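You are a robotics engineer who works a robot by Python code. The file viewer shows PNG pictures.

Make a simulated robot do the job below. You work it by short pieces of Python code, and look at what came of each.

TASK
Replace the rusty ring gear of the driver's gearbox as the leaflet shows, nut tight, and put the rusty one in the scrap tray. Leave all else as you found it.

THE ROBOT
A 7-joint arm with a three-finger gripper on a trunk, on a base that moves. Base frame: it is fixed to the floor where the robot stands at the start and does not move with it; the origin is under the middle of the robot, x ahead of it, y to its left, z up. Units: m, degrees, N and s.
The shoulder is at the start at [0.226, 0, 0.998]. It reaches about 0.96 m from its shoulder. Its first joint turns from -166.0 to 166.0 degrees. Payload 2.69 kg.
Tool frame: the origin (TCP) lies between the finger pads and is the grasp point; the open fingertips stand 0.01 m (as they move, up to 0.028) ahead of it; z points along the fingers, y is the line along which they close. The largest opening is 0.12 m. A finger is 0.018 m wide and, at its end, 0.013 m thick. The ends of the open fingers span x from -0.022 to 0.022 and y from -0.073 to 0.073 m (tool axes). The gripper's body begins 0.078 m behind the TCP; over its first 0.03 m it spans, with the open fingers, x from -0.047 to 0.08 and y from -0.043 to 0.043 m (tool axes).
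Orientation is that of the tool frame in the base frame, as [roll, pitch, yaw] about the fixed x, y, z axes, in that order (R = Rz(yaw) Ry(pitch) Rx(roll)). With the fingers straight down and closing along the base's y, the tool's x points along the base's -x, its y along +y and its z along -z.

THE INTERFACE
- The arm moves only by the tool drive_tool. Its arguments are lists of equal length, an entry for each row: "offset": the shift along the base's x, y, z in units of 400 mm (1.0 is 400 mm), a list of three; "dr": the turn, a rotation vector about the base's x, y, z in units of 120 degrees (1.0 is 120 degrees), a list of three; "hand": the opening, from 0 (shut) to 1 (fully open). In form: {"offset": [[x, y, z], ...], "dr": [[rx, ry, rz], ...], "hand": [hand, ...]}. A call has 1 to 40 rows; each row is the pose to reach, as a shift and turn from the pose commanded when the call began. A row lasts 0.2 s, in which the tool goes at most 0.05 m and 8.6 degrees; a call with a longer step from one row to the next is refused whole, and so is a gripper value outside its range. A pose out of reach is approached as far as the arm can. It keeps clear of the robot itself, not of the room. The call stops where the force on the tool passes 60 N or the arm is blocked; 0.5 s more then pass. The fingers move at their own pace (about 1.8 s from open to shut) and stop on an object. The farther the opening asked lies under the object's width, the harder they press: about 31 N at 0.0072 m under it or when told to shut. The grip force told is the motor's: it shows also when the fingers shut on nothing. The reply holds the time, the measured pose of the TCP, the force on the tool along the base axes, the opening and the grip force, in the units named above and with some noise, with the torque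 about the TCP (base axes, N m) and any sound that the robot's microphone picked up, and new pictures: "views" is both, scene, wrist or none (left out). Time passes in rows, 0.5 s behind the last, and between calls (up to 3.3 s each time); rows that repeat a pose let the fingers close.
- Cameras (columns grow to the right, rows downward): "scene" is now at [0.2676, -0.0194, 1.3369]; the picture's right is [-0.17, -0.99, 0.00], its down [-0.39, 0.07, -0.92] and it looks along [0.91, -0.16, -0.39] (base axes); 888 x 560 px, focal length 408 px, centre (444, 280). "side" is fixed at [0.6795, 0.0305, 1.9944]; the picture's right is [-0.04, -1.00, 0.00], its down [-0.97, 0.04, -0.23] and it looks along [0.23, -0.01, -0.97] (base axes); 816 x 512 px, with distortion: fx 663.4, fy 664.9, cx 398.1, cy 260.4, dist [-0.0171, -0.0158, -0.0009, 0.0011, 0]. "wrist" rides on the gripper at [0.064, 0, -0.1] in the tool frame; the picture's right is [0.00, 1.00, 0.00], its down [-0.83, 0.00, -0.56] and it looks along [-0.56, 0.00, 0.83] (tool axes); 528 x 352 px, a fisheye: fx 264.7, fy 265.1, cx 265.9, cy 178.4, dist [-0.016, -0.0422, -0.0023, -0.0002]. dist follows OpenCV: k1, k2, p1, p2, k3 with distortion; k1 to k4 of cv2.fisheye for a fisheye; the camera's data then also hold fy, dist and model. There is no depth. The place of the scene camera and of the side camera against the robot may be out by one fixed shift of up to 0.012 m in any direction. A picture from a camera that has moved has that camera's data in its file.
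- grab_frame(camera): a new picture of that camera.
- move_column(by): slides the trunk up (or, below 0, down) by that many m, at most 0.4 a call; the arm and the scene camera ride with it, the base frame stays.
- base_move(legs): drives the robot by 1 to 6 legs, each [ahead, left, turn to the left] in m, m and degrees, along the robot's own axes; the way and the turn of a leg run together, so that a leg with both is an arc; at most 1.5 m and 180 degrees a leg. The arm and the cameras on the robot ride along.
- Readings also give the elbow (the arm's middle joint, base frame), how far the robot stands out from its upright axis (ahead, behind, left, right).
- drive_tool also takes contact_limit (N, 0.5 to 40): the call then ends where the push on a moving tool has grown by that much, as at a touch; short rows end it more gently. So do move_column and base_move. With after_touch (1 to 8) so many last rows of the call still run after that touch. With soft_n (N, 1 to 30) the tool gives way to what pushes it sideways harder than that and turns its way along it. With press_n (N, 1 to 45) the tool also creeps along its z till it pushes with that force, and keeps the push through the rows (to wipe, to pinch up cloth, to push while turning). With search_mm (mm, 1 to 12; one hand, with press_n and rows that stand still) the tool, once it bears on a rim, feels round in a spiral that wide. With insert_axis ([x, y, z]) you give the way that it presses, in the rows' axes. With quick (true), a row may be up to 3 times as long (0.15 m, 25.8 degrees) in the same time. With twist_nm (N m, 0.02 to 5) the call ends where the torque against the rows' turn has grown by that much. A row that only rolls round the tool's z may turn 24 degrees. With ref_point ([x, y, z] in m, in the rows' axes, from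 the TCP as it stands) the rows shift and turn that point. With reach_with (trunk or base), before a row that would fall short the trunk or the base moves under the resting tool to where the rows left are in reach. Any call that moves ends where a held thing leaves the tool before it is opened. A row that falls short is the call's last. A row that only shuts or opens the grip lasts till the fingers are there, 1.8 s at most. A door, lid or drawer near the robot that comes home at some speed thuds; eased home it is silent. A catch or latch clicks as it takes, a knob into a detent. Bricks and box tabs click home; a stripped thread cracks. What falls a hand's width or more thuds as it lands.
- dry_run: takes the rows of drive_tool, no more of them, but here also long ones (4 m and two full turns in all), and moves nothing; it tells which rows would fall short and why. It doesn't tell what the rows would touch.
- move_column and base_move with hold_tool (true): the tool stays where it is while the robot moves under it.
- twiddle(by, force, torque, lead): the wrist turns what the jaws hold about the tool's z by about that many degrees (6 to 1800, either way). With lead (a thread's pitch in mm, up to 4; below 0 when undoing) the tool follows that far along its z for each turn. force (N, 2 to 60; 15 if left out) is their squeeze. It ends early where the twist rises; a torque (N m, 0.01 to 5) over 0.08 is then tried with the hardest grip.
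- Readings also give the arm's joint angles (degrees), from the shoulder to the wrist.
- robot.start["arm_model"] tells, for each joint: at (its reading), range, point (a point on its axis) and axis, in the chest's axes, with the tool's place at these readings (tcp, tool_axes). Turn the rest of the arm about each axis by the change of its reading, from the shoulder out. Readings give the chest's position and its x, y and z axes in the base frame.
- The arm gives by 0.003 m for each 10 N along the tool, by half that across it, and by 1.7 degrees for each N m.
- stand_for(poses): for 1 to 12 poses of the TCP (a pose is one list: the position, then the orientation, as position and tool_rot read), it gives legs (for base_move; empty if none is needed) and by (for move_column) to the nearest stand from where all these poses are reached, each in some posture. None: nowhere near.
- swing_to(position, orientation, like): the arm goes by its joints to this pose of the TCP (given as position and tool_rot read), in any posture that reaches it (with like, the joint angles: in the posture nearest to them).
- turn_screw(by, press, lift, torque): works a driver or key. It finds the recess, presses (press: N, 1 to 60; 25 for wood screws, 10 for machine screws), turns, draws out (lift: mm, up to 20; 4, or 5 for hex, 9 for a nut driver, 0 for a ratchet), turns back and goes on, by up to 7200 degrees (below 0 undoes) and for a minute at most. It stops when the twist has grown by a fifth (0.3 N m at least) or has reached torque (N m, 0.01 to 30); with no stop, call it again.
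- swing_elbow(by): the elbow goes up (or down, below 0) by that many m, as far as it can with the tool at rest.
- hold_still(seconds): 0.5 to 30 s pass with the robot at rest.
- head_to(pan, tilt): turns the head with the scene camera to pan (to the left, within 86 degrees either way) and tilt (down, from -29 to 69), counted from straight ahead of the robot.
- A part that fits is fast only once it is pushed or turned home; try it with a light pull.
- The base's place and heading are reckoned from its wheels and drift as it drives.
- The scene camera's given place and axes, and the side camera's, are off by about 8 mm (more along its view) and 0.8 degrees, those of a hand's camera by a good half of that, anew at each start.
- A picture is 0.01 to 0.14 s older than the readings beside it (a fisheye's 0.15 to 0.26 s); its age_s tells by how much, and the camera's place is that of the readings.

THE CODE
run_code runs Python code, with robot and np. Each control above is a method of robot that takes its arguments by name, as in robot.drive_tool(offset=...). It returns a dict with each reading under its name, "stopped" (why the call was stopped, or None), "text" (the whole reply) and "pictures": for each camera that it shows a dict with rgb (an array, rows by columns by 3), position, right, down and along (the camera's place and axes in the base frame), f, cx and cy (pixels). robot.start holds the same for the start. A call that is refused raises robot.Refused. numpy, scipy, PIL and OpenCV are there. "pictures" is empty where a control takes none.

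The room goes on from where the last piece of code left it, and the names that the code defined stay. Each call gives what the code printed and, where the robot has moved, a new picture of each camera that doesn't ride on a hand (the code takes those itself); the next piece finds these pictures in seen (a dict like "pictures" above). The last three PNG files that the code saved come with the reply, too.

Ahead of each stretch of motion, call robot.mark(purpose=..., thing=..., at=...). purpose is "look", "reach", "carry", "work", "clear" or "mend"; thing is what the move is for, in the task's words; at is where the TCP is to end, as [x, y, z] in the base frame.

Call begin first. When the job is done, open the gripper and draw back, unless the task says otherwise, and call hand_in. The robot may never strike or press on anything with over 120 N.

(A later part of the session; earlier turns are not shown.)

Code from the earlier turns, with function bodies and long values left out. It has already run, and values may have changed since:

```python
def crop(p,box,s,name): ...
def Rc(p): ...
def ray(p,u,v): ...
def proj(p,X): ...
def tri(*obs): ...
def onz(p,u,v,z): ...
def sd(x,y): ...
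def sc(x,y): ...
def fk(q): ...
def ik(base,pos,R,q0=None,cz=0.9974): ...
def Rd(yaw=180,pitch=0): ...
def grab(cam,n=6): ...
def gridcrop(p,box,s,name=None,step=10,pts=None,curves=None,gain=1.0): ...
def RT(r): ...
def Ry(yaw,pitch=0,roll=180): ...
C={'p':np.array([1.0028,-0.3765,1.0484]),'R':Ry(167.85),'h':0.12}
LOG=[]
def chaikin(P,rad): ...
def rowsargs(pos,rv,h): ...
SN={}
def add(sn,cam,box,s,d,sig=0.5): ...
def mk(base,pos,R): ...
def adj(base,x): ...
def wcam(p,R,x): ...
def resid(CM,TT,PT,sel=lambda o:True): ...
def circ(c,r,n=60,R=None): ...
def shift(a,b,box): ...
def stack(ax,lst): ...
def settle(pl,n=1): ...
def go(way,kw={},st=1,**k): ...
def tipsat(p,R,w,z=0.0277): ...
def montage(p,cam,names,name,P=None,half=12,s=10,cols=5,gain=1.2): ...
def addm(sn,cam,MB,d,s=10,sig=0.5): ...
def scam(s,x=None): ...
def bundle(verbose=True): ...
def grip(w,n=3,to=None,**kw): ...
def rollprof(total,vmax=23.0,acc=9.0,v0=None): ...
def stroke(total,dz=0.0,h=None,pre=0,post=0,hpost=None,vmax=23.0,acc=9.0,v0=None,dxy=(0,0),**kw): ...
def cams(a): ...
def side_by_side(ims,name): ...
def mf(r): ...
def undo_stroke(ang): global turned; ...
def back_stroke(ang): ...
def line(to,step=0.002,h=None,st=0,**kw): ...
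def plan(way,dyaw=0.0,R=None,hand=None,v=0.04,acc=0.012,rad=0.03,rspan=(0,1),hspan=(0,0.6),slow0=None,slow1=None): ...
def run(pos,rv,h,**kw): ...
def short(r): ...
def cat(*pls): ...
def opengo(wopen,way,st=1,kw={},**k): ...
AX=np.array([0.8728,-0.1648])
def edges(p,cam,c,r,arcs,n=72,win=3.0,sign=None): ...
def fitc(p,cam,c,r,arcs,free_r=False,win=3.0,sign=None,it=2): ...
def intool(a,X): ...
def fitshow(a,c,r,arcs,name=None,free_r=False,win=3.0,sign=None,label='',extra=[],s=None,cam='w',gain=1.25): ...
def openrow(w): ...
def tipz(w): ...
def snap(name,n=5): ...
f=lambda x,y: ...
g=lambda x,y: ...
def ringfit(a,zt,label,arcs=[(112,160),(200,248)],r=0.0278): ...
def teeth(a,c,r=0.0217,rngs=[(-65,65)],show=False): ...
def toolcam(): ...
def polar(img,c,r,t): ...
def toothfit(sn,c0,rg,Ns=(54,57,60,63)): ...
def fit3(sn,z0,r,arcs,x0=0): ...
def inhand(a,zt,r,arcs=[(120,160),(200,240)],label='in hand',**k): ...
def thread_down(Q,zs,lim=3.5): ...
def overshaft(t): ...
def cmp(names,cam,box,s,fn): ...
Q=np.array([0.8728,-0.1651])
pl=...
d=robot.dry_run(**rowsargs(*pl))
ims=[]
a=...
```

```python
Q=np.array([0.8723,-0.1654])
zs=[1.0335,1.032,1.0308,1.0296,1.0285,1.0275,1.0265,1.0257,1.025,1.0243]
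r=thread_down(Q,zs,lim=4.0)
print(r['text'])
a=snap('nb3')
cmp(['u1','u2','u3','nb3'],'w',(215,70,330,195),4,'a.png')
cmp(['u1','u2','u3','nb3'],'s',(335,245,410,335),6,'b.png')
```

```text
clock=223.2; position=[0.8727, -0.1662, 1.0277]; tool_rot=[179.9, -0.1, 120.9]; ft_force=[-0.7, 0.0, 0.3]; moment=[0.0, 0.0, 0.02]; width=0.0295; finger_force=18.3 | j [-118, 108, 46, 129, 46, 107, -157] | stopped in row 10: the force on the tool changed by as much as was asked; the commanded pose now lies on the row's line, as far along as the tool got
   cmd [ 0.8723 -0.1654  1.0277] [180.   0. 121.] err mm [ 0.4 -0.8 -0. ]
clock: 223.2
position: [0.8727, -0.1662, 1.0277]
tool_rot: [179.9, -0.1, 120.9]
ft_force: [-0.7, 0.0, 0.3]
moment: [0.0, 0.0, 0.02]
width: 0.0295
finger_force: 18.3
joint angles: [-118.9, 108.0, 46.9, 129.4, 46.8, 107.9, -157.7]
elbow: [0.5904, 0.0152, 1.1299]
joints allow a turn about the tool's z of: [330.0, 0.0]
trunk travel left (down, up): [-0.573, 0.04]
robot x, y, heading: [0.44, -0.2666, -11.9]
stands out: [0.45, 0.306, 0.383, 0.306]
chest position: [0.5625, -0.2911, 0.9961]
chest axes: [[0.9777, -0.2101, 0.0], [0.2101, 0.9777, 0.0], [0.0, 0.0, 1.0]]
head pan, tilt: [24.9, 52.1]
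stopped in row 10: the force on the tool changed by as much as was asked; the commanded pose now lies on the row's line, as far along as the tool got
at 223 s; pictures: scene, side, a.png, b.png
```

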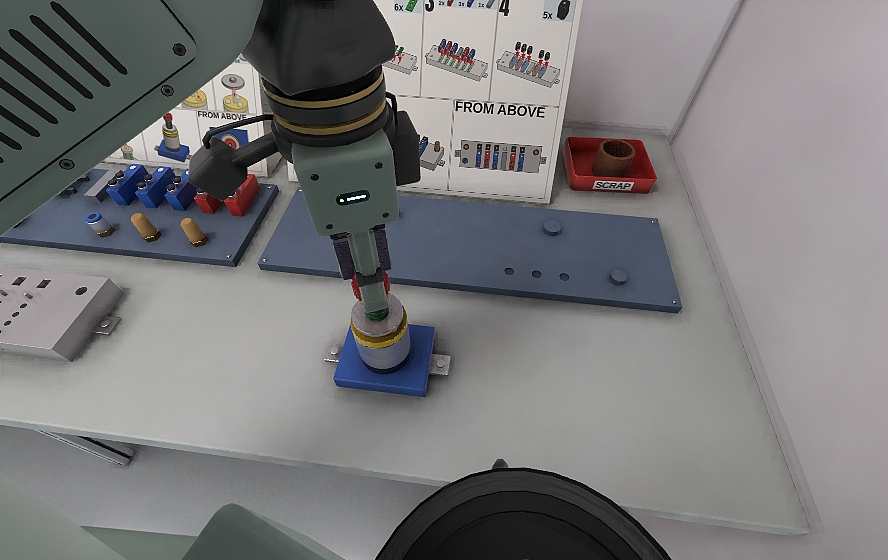

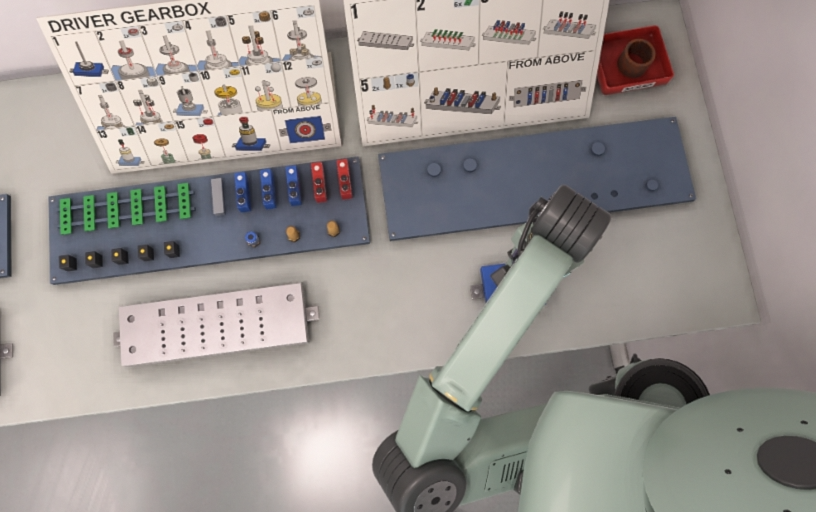

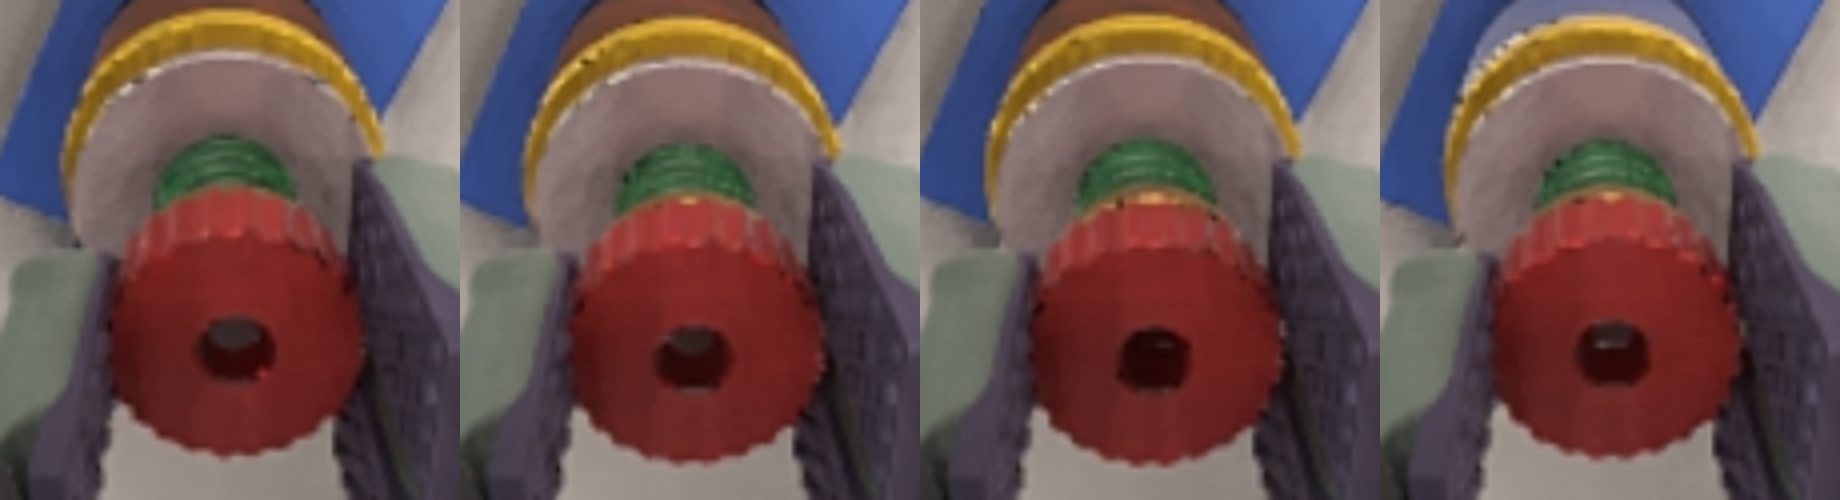

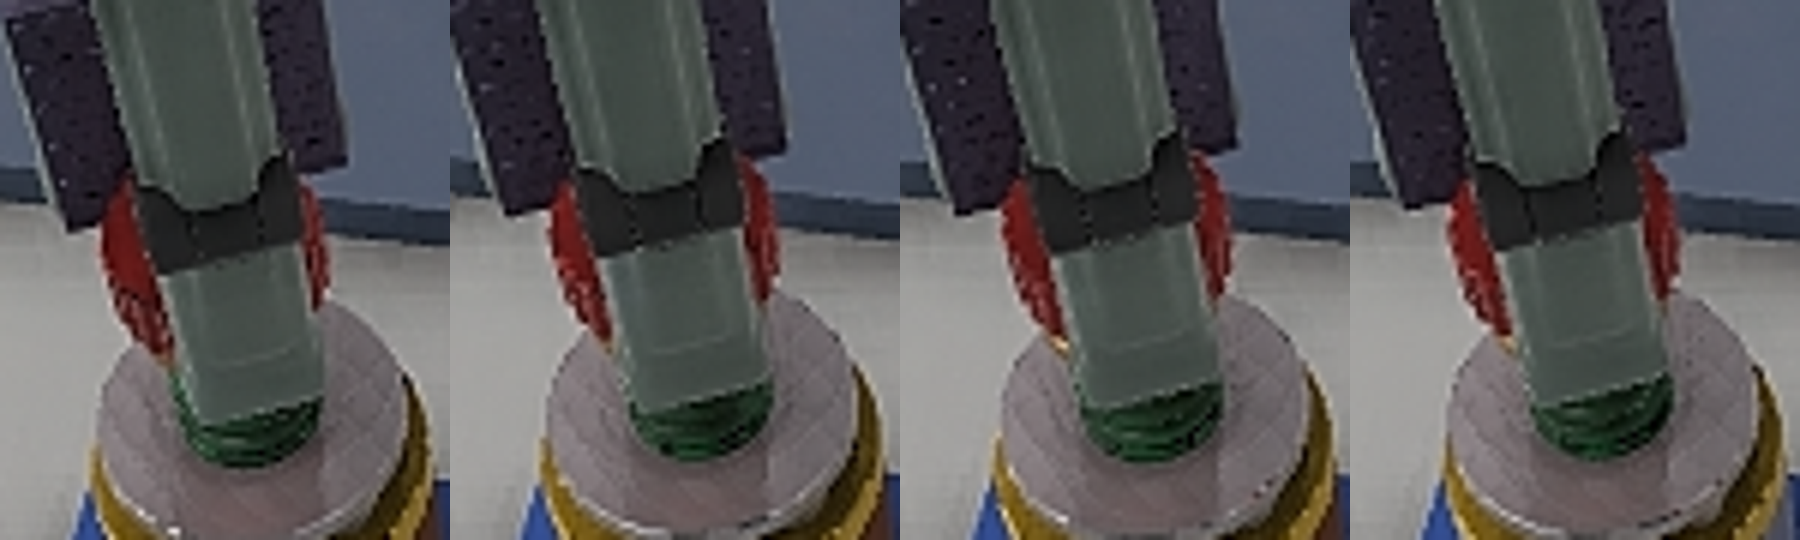

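```python
for i in [3,5,7,9,11]: print(i,LOG[i][1]['moment'],LOG[i][1].get('sound'),LOG[i][1].get('mean force'))
robot.mark(purpose='work',thing='nut',at=[0.8725,-0.1652,1.0217])
ang=rollprof(-315,23.0,9.0,5.0)
p0=np.array([0.8725,-0.1652,1.0253])
pos=np.r_[[[0.8724,-0.1653,1.0264],p0],p0+np.outer(ang/-315,[0,0,-0.0011]),[p0+[0,0,-0.0011]]*2]
rv=np.outer(np.r_[0,0,ang,-315,-315],[0,0,1.])
r=run(pos,rv,[0.025]*len(pos),twist_nm=0.3)
print(r['text'])
a=snap('nb4')
cmp(['n4','n7','nb4'],'w',(215,70,330,195),5,'a.png')
cmp(['n4','n7','nb4'],'s',(335,245,410,335),7,'b.png')
```

```text
3 [-0.1, -0.03, -0.03] None [0.78, -3.86, -2.85]
5 [0.0, -0.06, -0.01] None [0.69, -3.62, -2.49]
7 [-0.13, -0.08, 0.0] None [2.33, -5.83, -3.47]
9 [-0.03, 0.0, 0.01] None [-0.24, -0.18, -3.34]
11 [0.07, 0.03, -0.01] None [-0.21, 3.29, 0.15]
clock=227.5; position=[0.8729, -0.1654, 1.0256]; tool_rot=[-179.9, -0.3, 166.1]; ft_force=[-3.1, -0.5, 3.9]; mean force=[-3.35, -0.77, 5.29]; moment=[-0.02, 0.04, 0.03]; width=0.0295; finger_force=17.6 | j [-115, 104, 45, 129, 48, 111, 153] | 
   cmd [ 0.8725 -0.1652  1.0242] [180.   0. 166.] err mm [ 0.4 -0.2  1.4]
clock: 227.5
position: [0.8729, -0.1654, 1.0256]
tool_rot: [-179.9, -0.3, 166.1]
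ft_force: [-3.1, -0.5, 3.9]
mean force: [-3.35, -0.77, 5.29]
moment: [-0.02, 0.04, 0.03]
width: 0.0295
finger_force: 17.6
joint angles: [-115.1, 104.2, 45.8, 129.4, 48.1, 111.7, 153.3]
elbow: [0.6109, 0.0286, 1.1079]
joints allow a turn about the tool's z of: [20.0, -10.0]
trunk travel left (down, up): [-0.573, 0.04]
robot x, y, heading: [0.44, -0.2667, -11.9]
stands out: [0.452, 0.306, 0.398, 0.306]
chest position: [0.5621, -0.2912, 0.9962]
chest axes: [[0.9777, -0.2101, 0.0005], [0.2101, 0.9777, 0.0003], [-0.0005, -0.0002, 1.0]]
head pan, tilt: [24.9, 52.1]
at 228 s; pictures: scene, side, a.png, b.png
```

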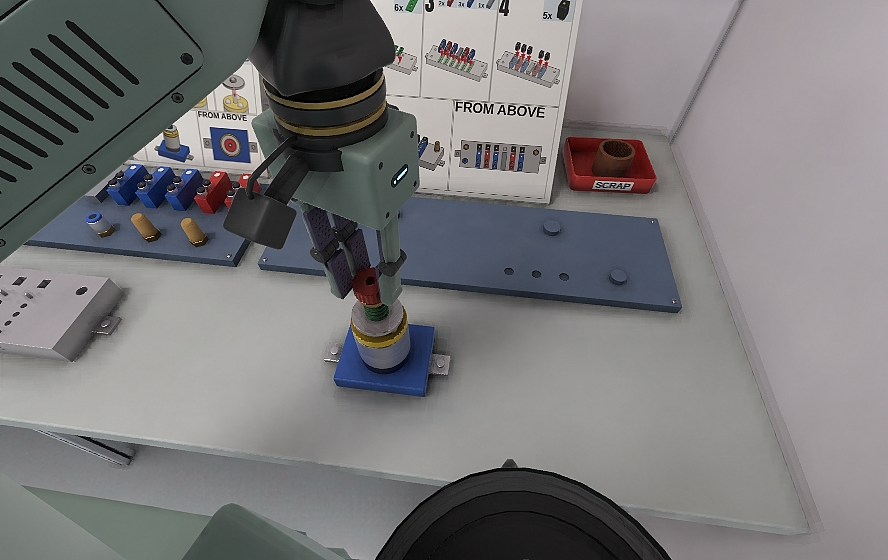

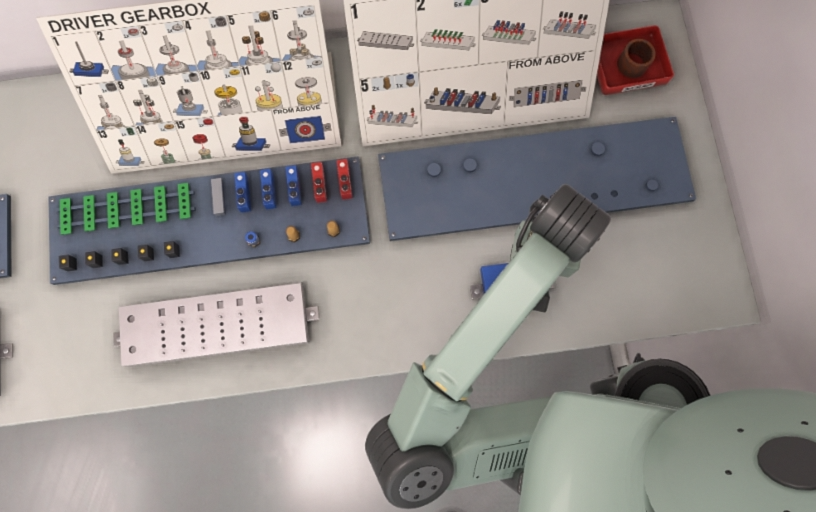

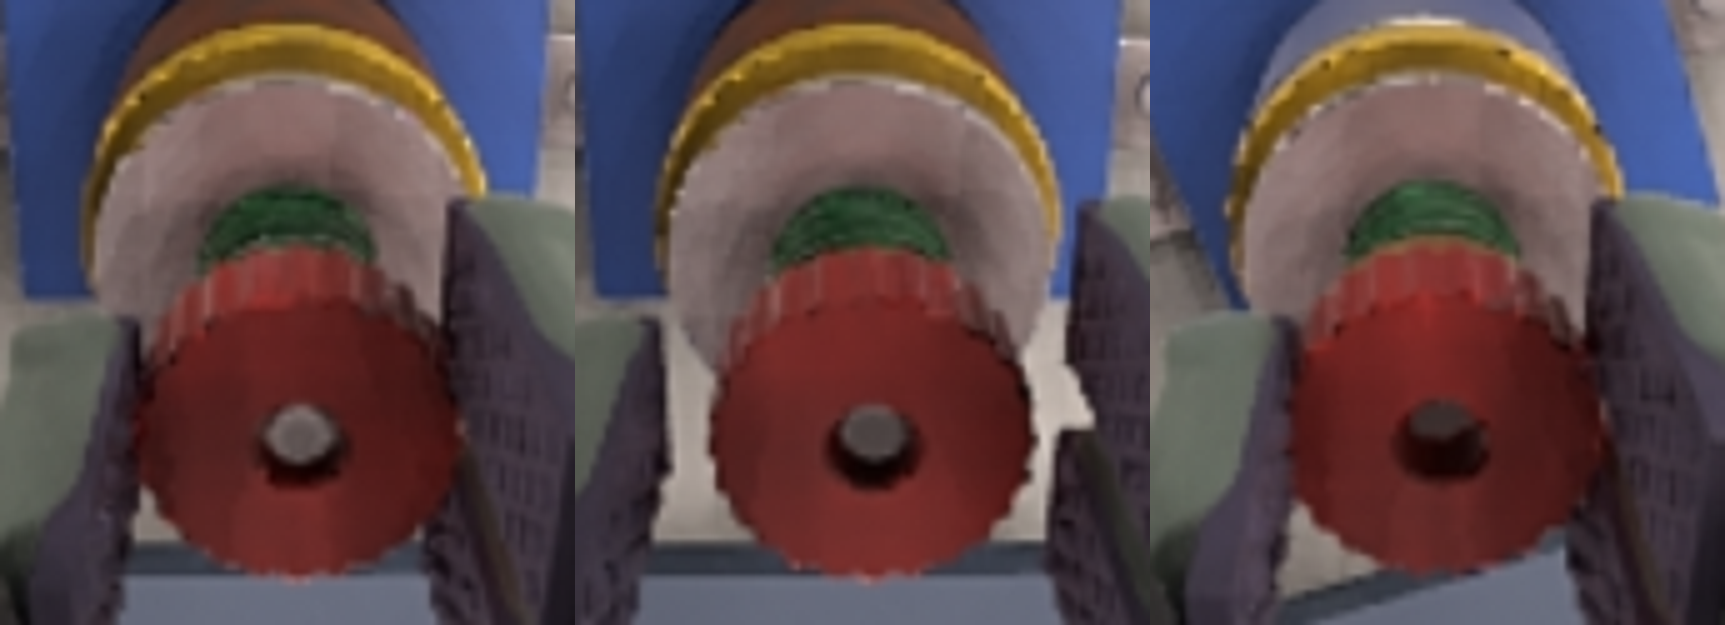

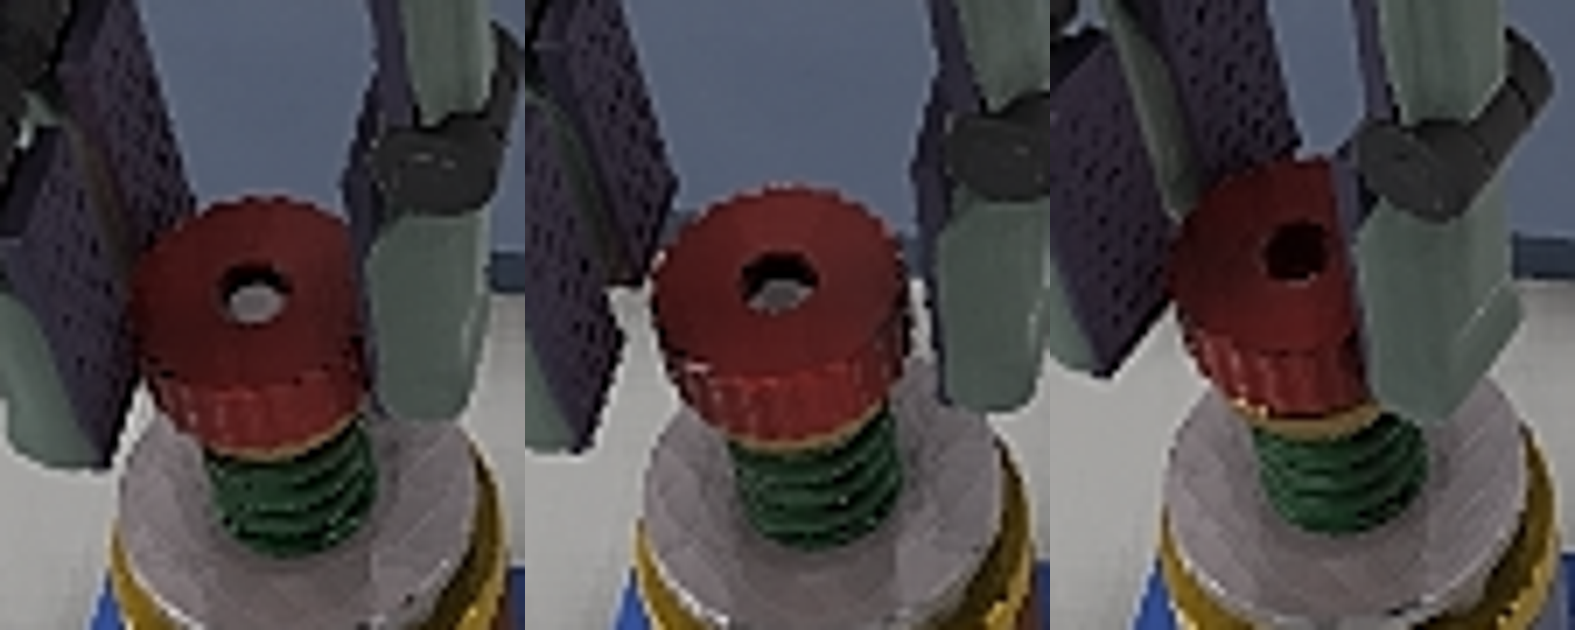

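```python
r=stroke(315,dz=0.0008,h=0.041,pre=2,dxy=(0.0001,0.0001))
r=stroke(-315,dz=-0.0016,h=0.025,pre=4,post=2,twist_nm=0.3)
print(r['text'][:420])
a=snap('nb5')
cmp(['n4','nb4','nb5'],'w',(235,110,315,195),7,'a.png')
cmp(['n4','nb4','nb5'],'s',(335,245,410,335),7,'b.png')
```

```text
clock=232.4; position=[0.8736, -0.165, 1.0235]; tool_rot=[180.0, -0.3, 120.9]; ft_force=[-0.5, 0.1, 0.1]; moment=[0.0, 0.0, 0.0]; width=0.0414; finger_force=0.1 | j [-118, 107, 47, 129, 47, 107, -158] | 
   cmd [ 0.8726 -0.1651  1.025 ] [-180.    0.  121.] err mm [ 1.   0.1 -1.5]
clock=237.6; position=[0.8729, -0.1666, 1.0224]; tool_rot=[180.0, -0.3, 165.6]; ft_force=[-4.2, -1.7, 0.2]; mean force=[-3.33, -1.6, 0.86]; moment=[-0.02, 0.11, 0.02]; width=0.0294; finger_force=18.8 | j [-116, 105, 46, 129, 47, 110, 155] | 
   cmd [ 0.8726 -0.1651  1.0234] [180.   0. 166.] err mm [ 0.3 -1.5 -1. ]
clock: 237.6
position: [0.8729, -0.1666, 1.0224]
tool_rot: [180.0, -0.3, 165.6]
ft_force: [-4.2, -1.7, 0.2]
mean force: [-3.33, -1.6, 0.86]
moment: [-0.02, 0.11, 0.02]
width: 0.0294
finger_force: 18.8
joint angles: [-116.4, 105.5, 46.5, 129.7, 47.8, 110.2, 155.0]
elbow: [0.6022, 0.0224, 1.1131]
joints allow a turn about the tool's z of: [20.0, -10.0]
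trunk travel left (down, up): [-0.573, 0.04]
robot x, y, heading: [
at 238 s; pictures: scene, side, a.png, b.png
```

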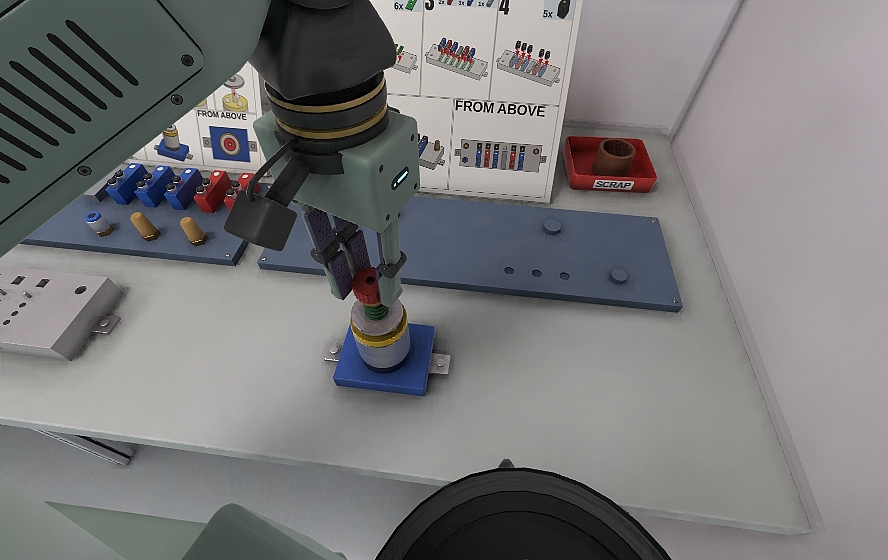

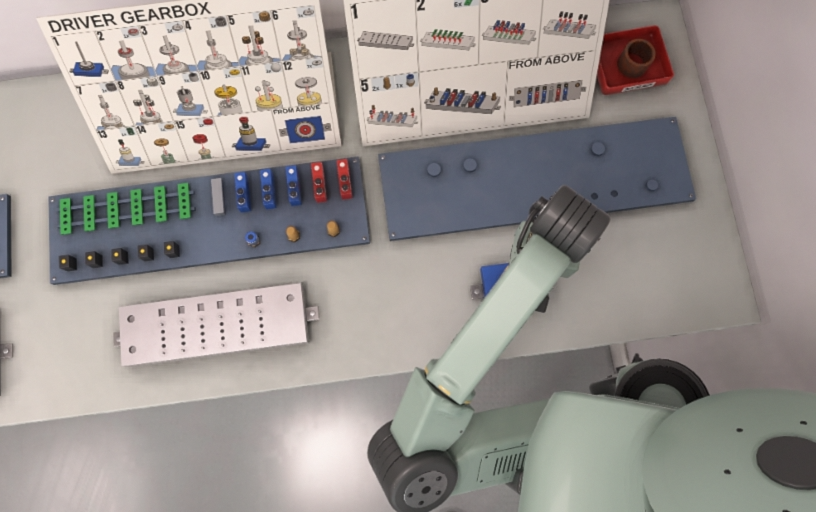

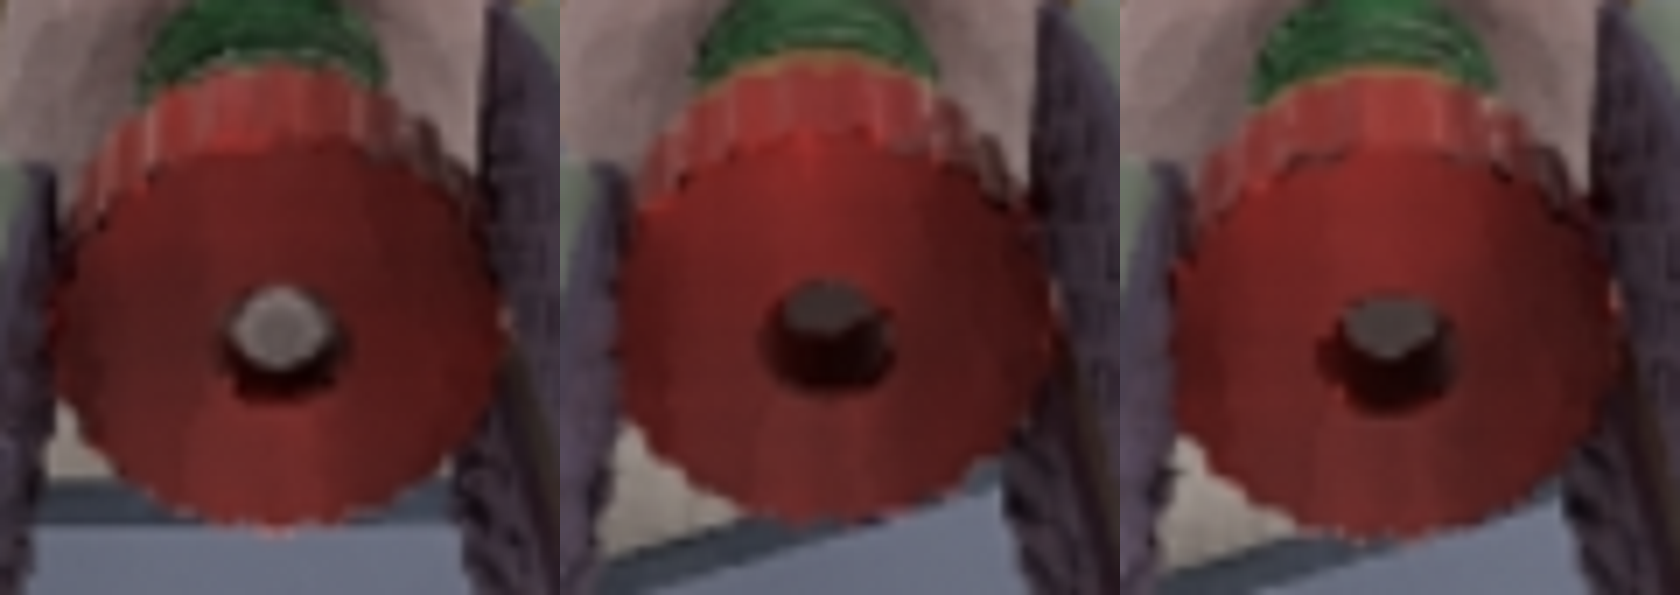

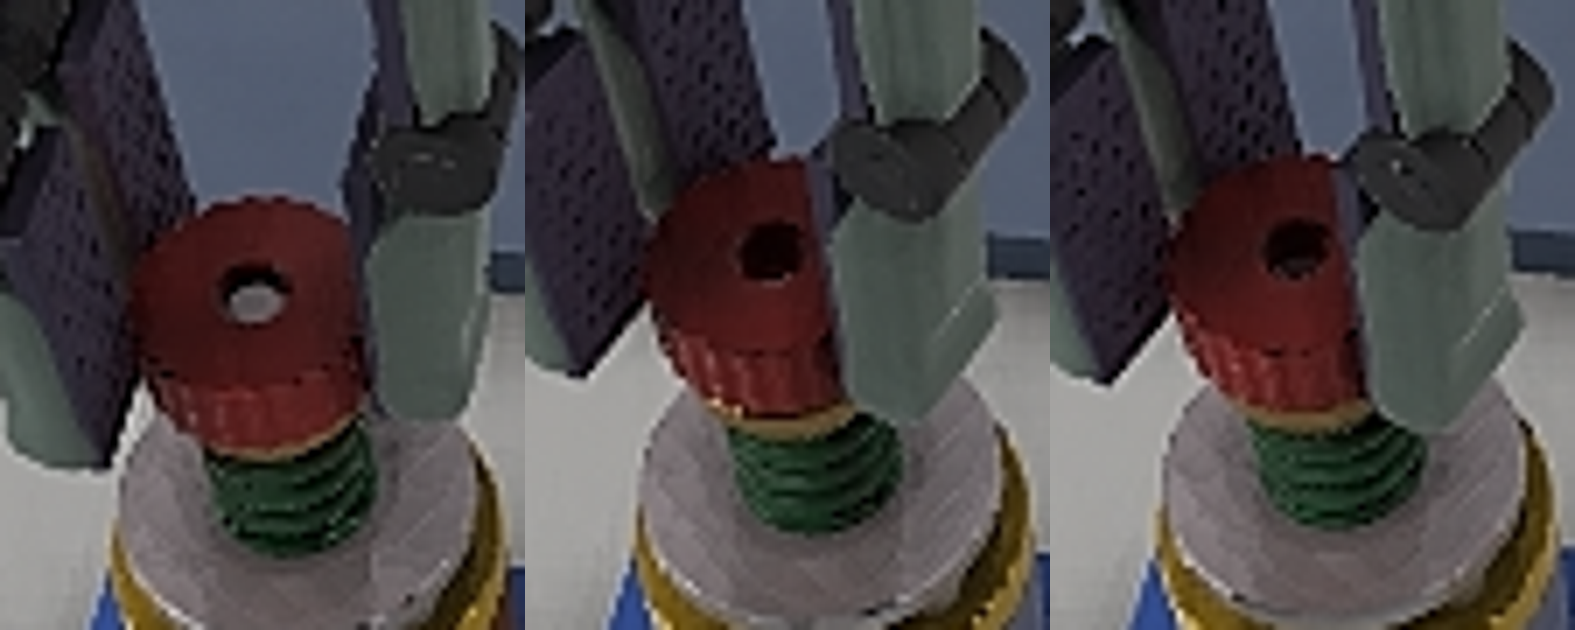

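```python
for k in range(2):
    r=stroke(315,dz=0.0005,h=0.041,pre=2)
    r=stroke(-315,dz=-0.0013,h=0.024,pre=4,post=1,twist_nm=0.25)
    print(r['stopped'],r.get('sound'))
    a=snap('nb%d'%(6+k))
    if r['stopped']: break
cmp(['n4','nb5','nb%d'%(6+k)],'w',(235,110,315,195),7,'a.png')
cmp(['n4','nb5','nb%d'%(6+k)],'s',(335,245,410,335),7,'b.png')
print(r['text'][:520])
```

```text
clock=242.6; position=[0.8717, -0.1657, 1.0226]; tool_rot=[179.8, -0.2, 121.1]; ft_force=[-0.4, -0.5, 0.7]; moment=[0.0, 0.01, -0.02]; width=0.0414; finger_force=0.1 | j [-119, 107, 47, 130, 47, 107, -157] | 
   cmd [ 0.8726 -0.1651  1.0239] [180.   0. 121.] err mm [-0.9 -0.6 -1.3]
clock=247.6; position=[0.8719, -0.1659, 1.021]; tool_rot=[179.9, -0.5, 165.9]; ft_force=[-3.6, -1.8, 1.0]; moment=[-0.03, 0.01, 0.06]; width=0.0294; finger_force=18.4 | j [-116, 105, 46, 129, 47, 110, 154] | 
   cmd [ 0.8726 -0.1651  1.0226] [180.   0. 166.] err mm [-0.7 -0.8 -1.6]
None None
clock=252.1; position=[0.8738, -0.1661, 1.0222]; tool_rot=[179.9, -0.3, 121.0]; ft_force=[-0.7, 0.6, -0.5]; moment=[-0.05, 0.01, -0.01]; width=0.0411; finger_force=0.1 | j [-118, 108, 47, 129, 47, 107, -158] | 
   cmd [ 0.8726 -0.1651  1.0231] [-180.    0.  121.] err mm [ 1.2 -1.  -0.9]
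clock=257.1; position=[0.8725, -0.1654, 1.0219]; tool_rot=[-180.0, -0.2, 166.0]; ft_force=[-1.6, -1.4, 0.2]; moment=[0.01, 0.0, 0.02]; width=0.0297; finger_force=17.9 | j [-116, 105, 46, 129, 47, 110, 154] | 
   cmd [ 0.8726 -0.1651  1.0218] [180.   0. 166.] err mm [-0.1 -0.3  0.1]
None None
clock: 257.1
position: [0.8725, -0.1654, 1.0219]
tool_rot: [-180.0, -0.2, 166.0]
ft_force: [-1.6, -1.4, 0.2]
moment: [0.01, 0.0, 0.02]
width: 0.0297
finger_force: 17.9
joint angles: [-116.3, 105.3, 46.4, 129.7, 47.9, 110.2, 154.5]
elbow: [0.5998, 0.0252, 1.1123]
joints allow a turn about the tool's z of: [20.0, -10.0]
trunk travel left (down, up): [-0.571, 0.042]
robot x, y, heading: [0.44, -0.2667, -11.9]
stands out: [0.452, 0.306, 0.394, 0.306]
chest position: [0.5639, -0.2931, 0.993]
chest axes: [[0.9777, -0.21,
at 257 s; pictures: scene, side, a.png, b.png
```

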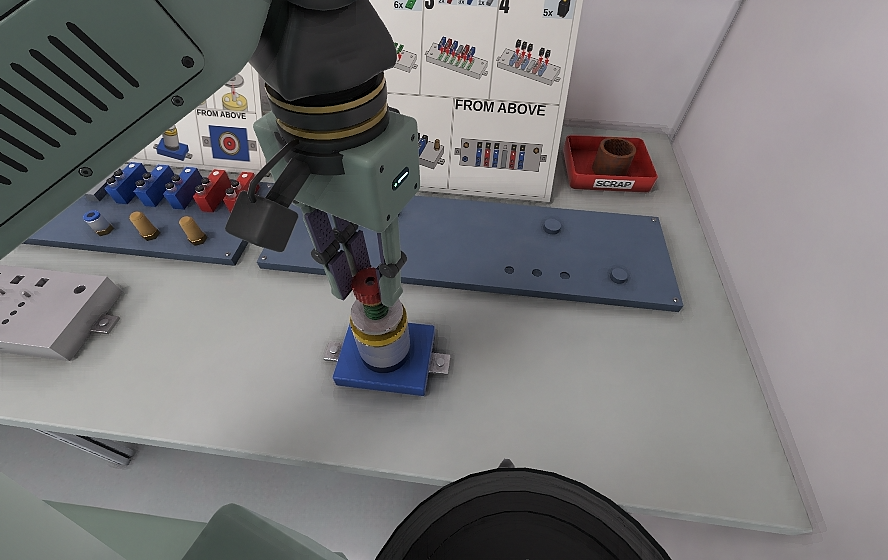

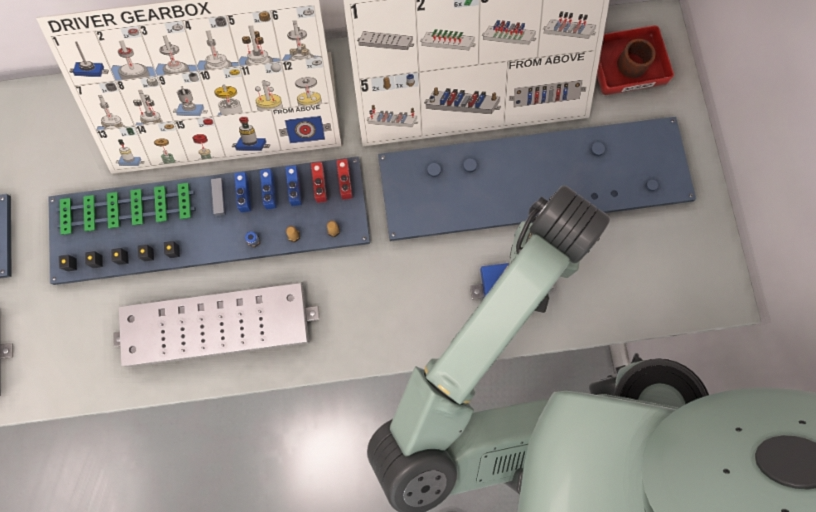

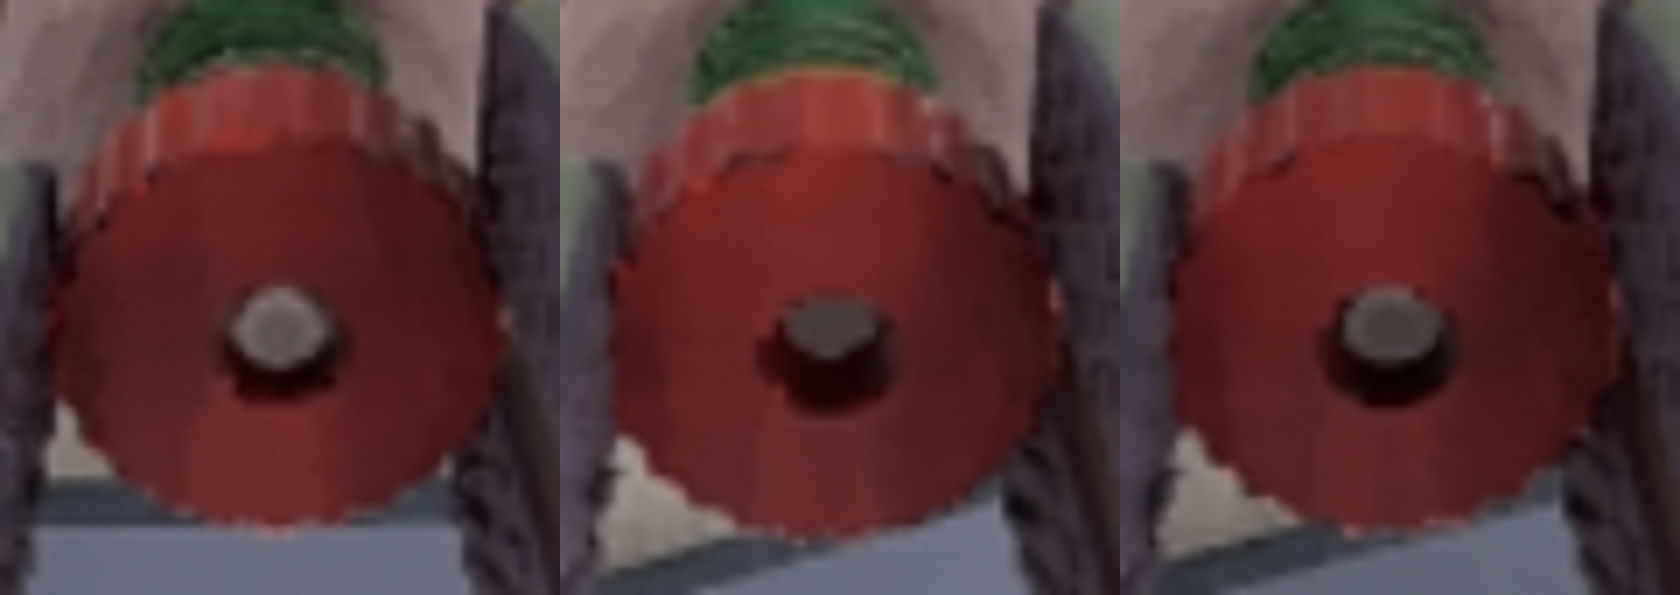

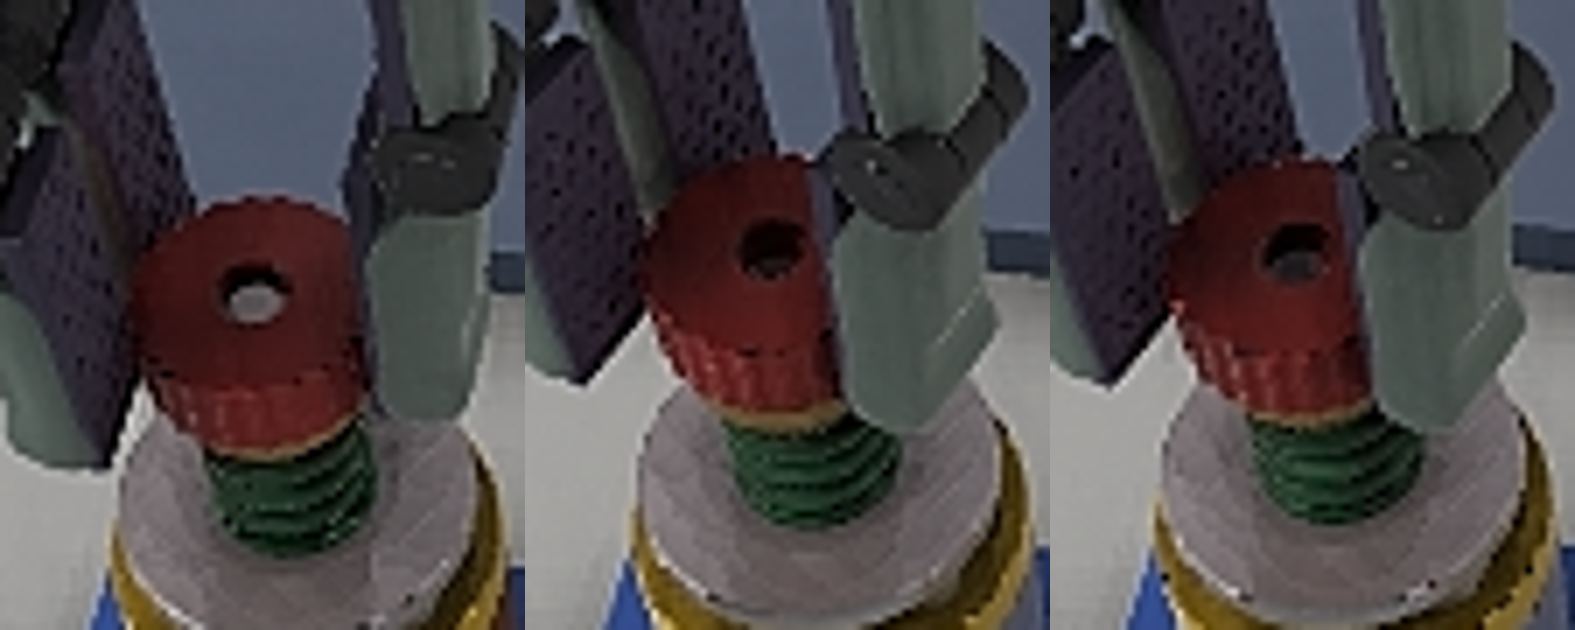

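```python
r=stroke(315,dz=0.0005,h=0.041,pre=2)
ang=-np.r_[[0]*4,5,17,36,58,80,102,122,138,150,np.arange(158,316,7.85)]
print(len(ang),ang[-1])
pos=C['p']+np.outer(ang/-315,[0,0,-0.0012]); rv=np.outer(ang,[0,0,1.])
r=run(pos,rv,[0.021]*len(ang),twist_nm=0.35)
print(r['text'])
a=snap('nb8')
cmp(['n4','nb7','nb8'],'w',(235,110,315,195),7,'a.png')
cmp(['n4','nb7','nb8'],'s',(335,245,410,335),7,'b.png')
```

```text
clock=261.4; position=[0.8737, -0.165, 1.0222]; tool_rot=[179.8, -0.1, 121.0]; ft_force=[0.6, 0.0, -1.0]; moment=[-0.02, 0.0, -0.01]; width=0.0411; finger_force=0.1 | j [-118, 107, 47, 129, 47, 107, -158] | 
   cmd [ 0.8726 -0.1651  1.0223] [180.   0. 121.] err mm [ 1.1  0.1 -0.1]
34 -314.9999999999999
RESYNCED to readings
clock=271.0; position=[0.8723, -0.1663, 1.022]; tool_rot=[179.9, 0.0, -109.5]; ft_force=[-0.7, -0.2, -0.2]; moment=[0.01, -0.02, -0.12]; width=0.0298; finger_force=30.8 | j [-119, 107, 47, 130, 47, 107, 72] | stopped in row 24: the torque grew by the amount asked; the commanded pose is now the measured one
   cmd [ 0.8723 -0.1663  1.022 ] [ 179.9    0.  -109.5] err mm [0. 0. 0.]
clock: 271.0
position: [0.8723, -0.1663, 1.022]
tool_rot: [179.9, 0.0, -109.5]
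ft_force: [-0.7, -0.2, -0.2]
moment: [0.01, -0.02, -0.12]
width: 0.0298
finger_force: 30.8
joint angles: [-119.0, 107.6, 47.4, 130.1, 47.3, 107.4, 72.5]
elbow: [0.5901, 0.0175, 1.126]
joints allow a turn about the tool's z of: [100.0, 0.0]
trunk travel left (down, up): [-0.57, 0.043]
robot x, y, heading: [0.44, -0.2666, -11.9]
stands out: [0.45, 0.306, 0.384, 0.306]
chest position: [0.5626, -0.2921, 0.9951]
chest axes: [[0.9777, -0.2101, 0.0], [0.2101, 0.9777, 0.0], [0.0, 0.0, 1.0]]
head pan, tilt: [24.9, 52.1]
stopped in row 24: the torque grew by the amount asked; the commanded pose is now the measured one
at 271 s; pictures: scene, side, a.png, b.png
```

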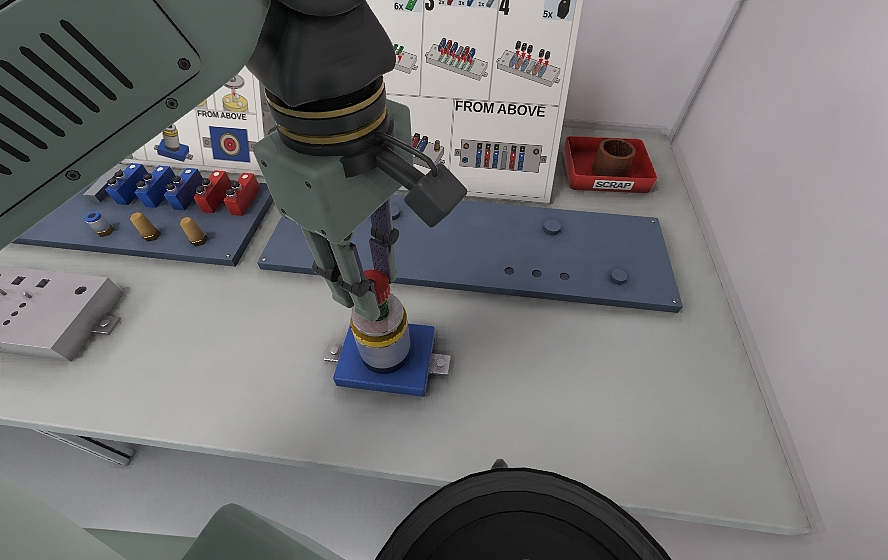

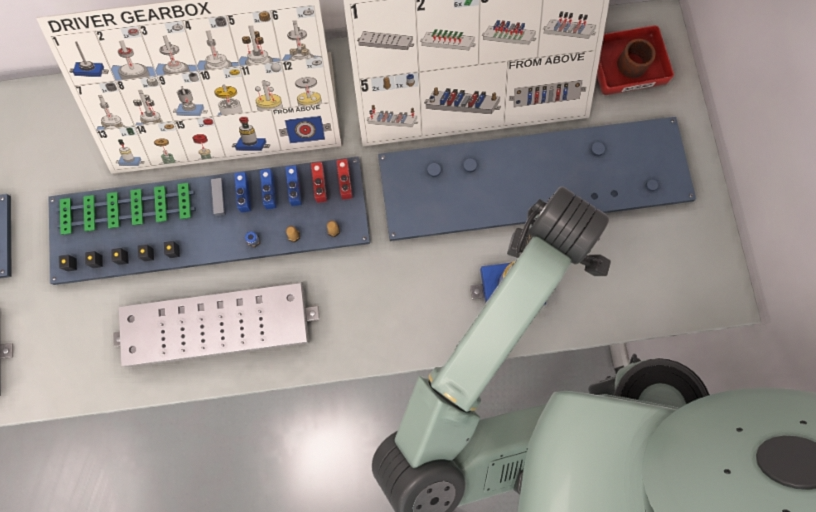

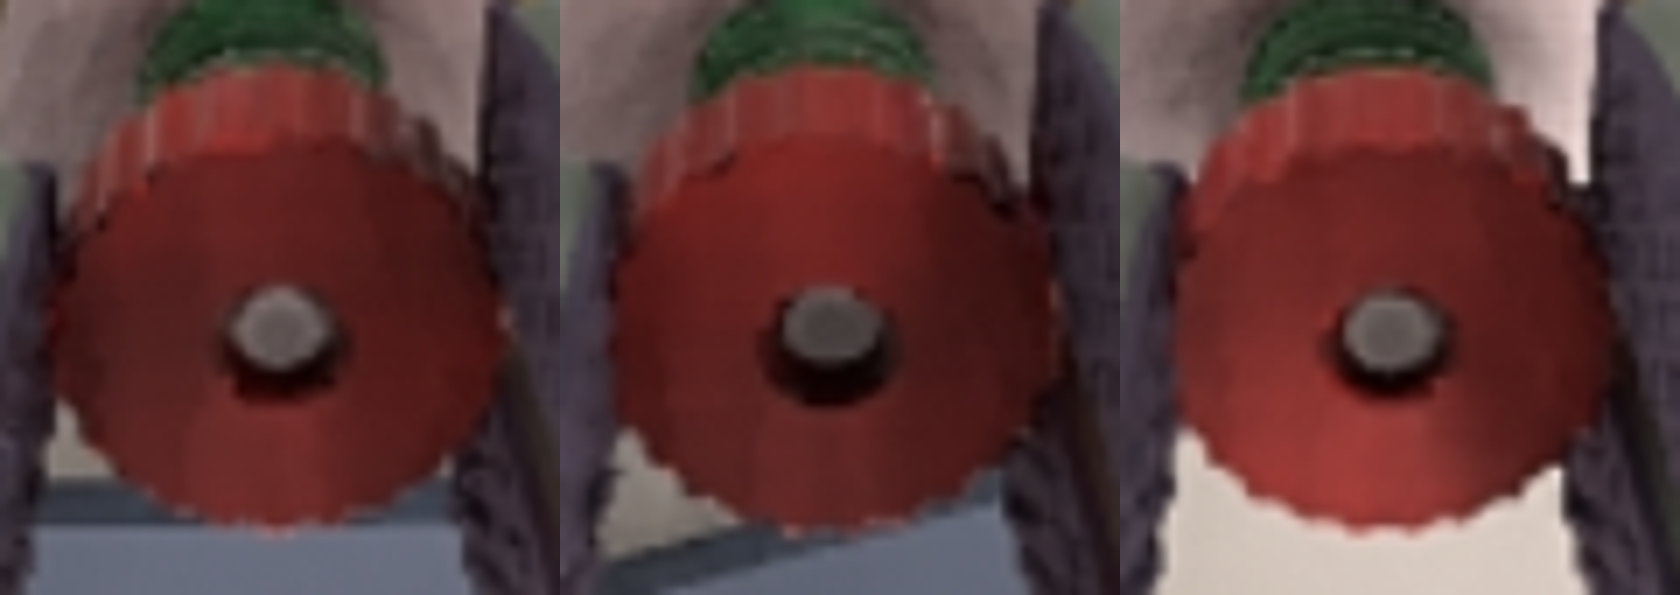

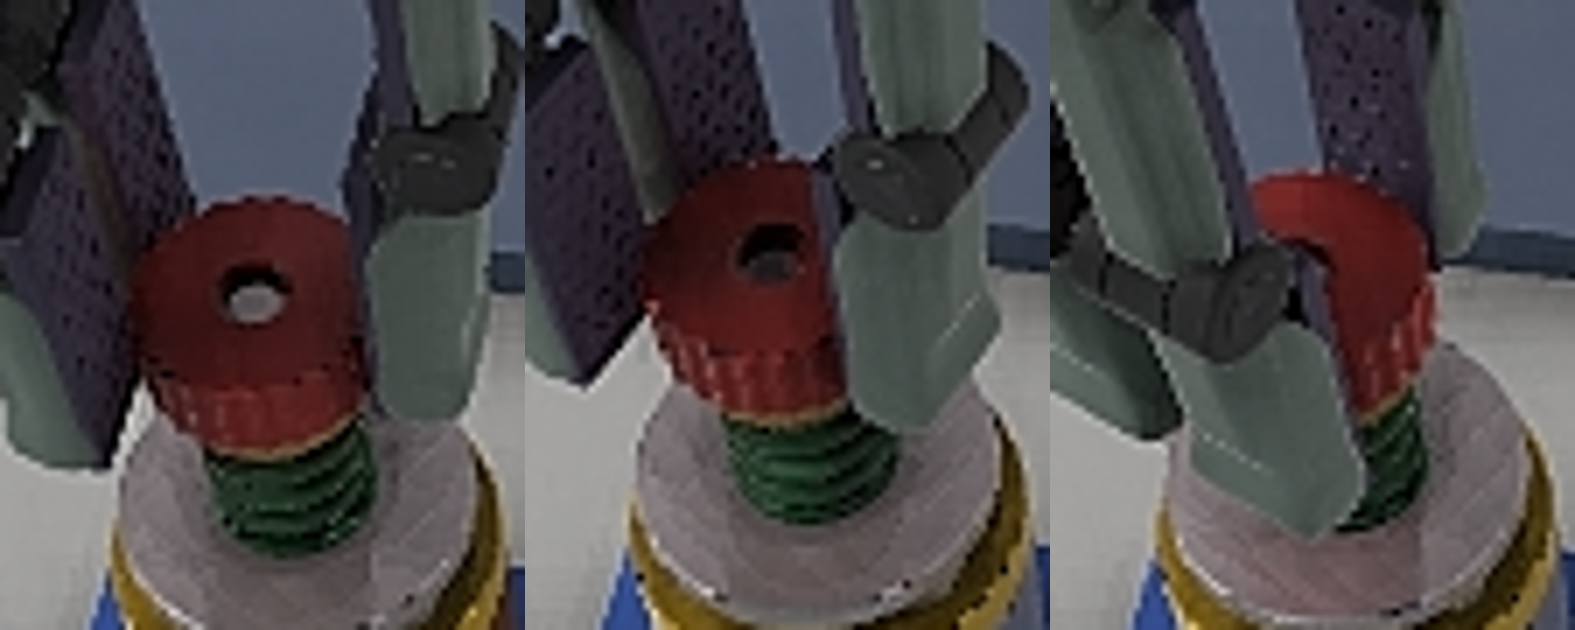

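```python
ang=-np.arange(1.5,24.1,1.5)
y0=C['R'].as_euler('xyz',degrees=True)[2]
r=run([C['p']]*len(ang),np.outer(ang,[0,0,1.]),[0.021]*len(ang),twist_nm=0.6)
print(r['text'][:300]); print('turned',r['tool_rot'][2]-y0,r['stopped'],r.get('sound'))
a=snap('nb9')
cmp(['n4','nb8','nb9'],'w',(235,110,315,195),7,'a.png')
```

```text
clock=276.8; position=[0.8723, -0.1662, 1.0219]; tool_rot=[-180.0, -0.1, -132.4]; ft_force=[-0.1, 0.4, -0.3]; moment=[0.03, 0.0, 0.32]; width=0.0298; finger_force=30.6 | j [-118, 107, 47, 130, 47, 107, 95] | 
   cmd [ 0.8723 -0.1663  1.022 ] [ 179.9    0.  -133.5] err mm [ 0.   0.1 -0.1]
clock: 276.8
position: [0.8723, -0.1662, 1.0219]
tool_rot: [-180.0, -0.1, -132.4]
ft_force: [-0.1, 0.4, -0.3]
moment: [0.03, 0.0, 0.32]
width: 0.0298
finger_force: 30.6
joint angles: [-118.7, 107.3, 47.3, 130.0, 47.3, 107.7, 95.2]
elbow: [0.5913, 0.0175, 1.1234]
joints allow a turn about the tool's 
turned -22.89999999999999 None None
at 277 s; pictures: scene, side, a.png
```

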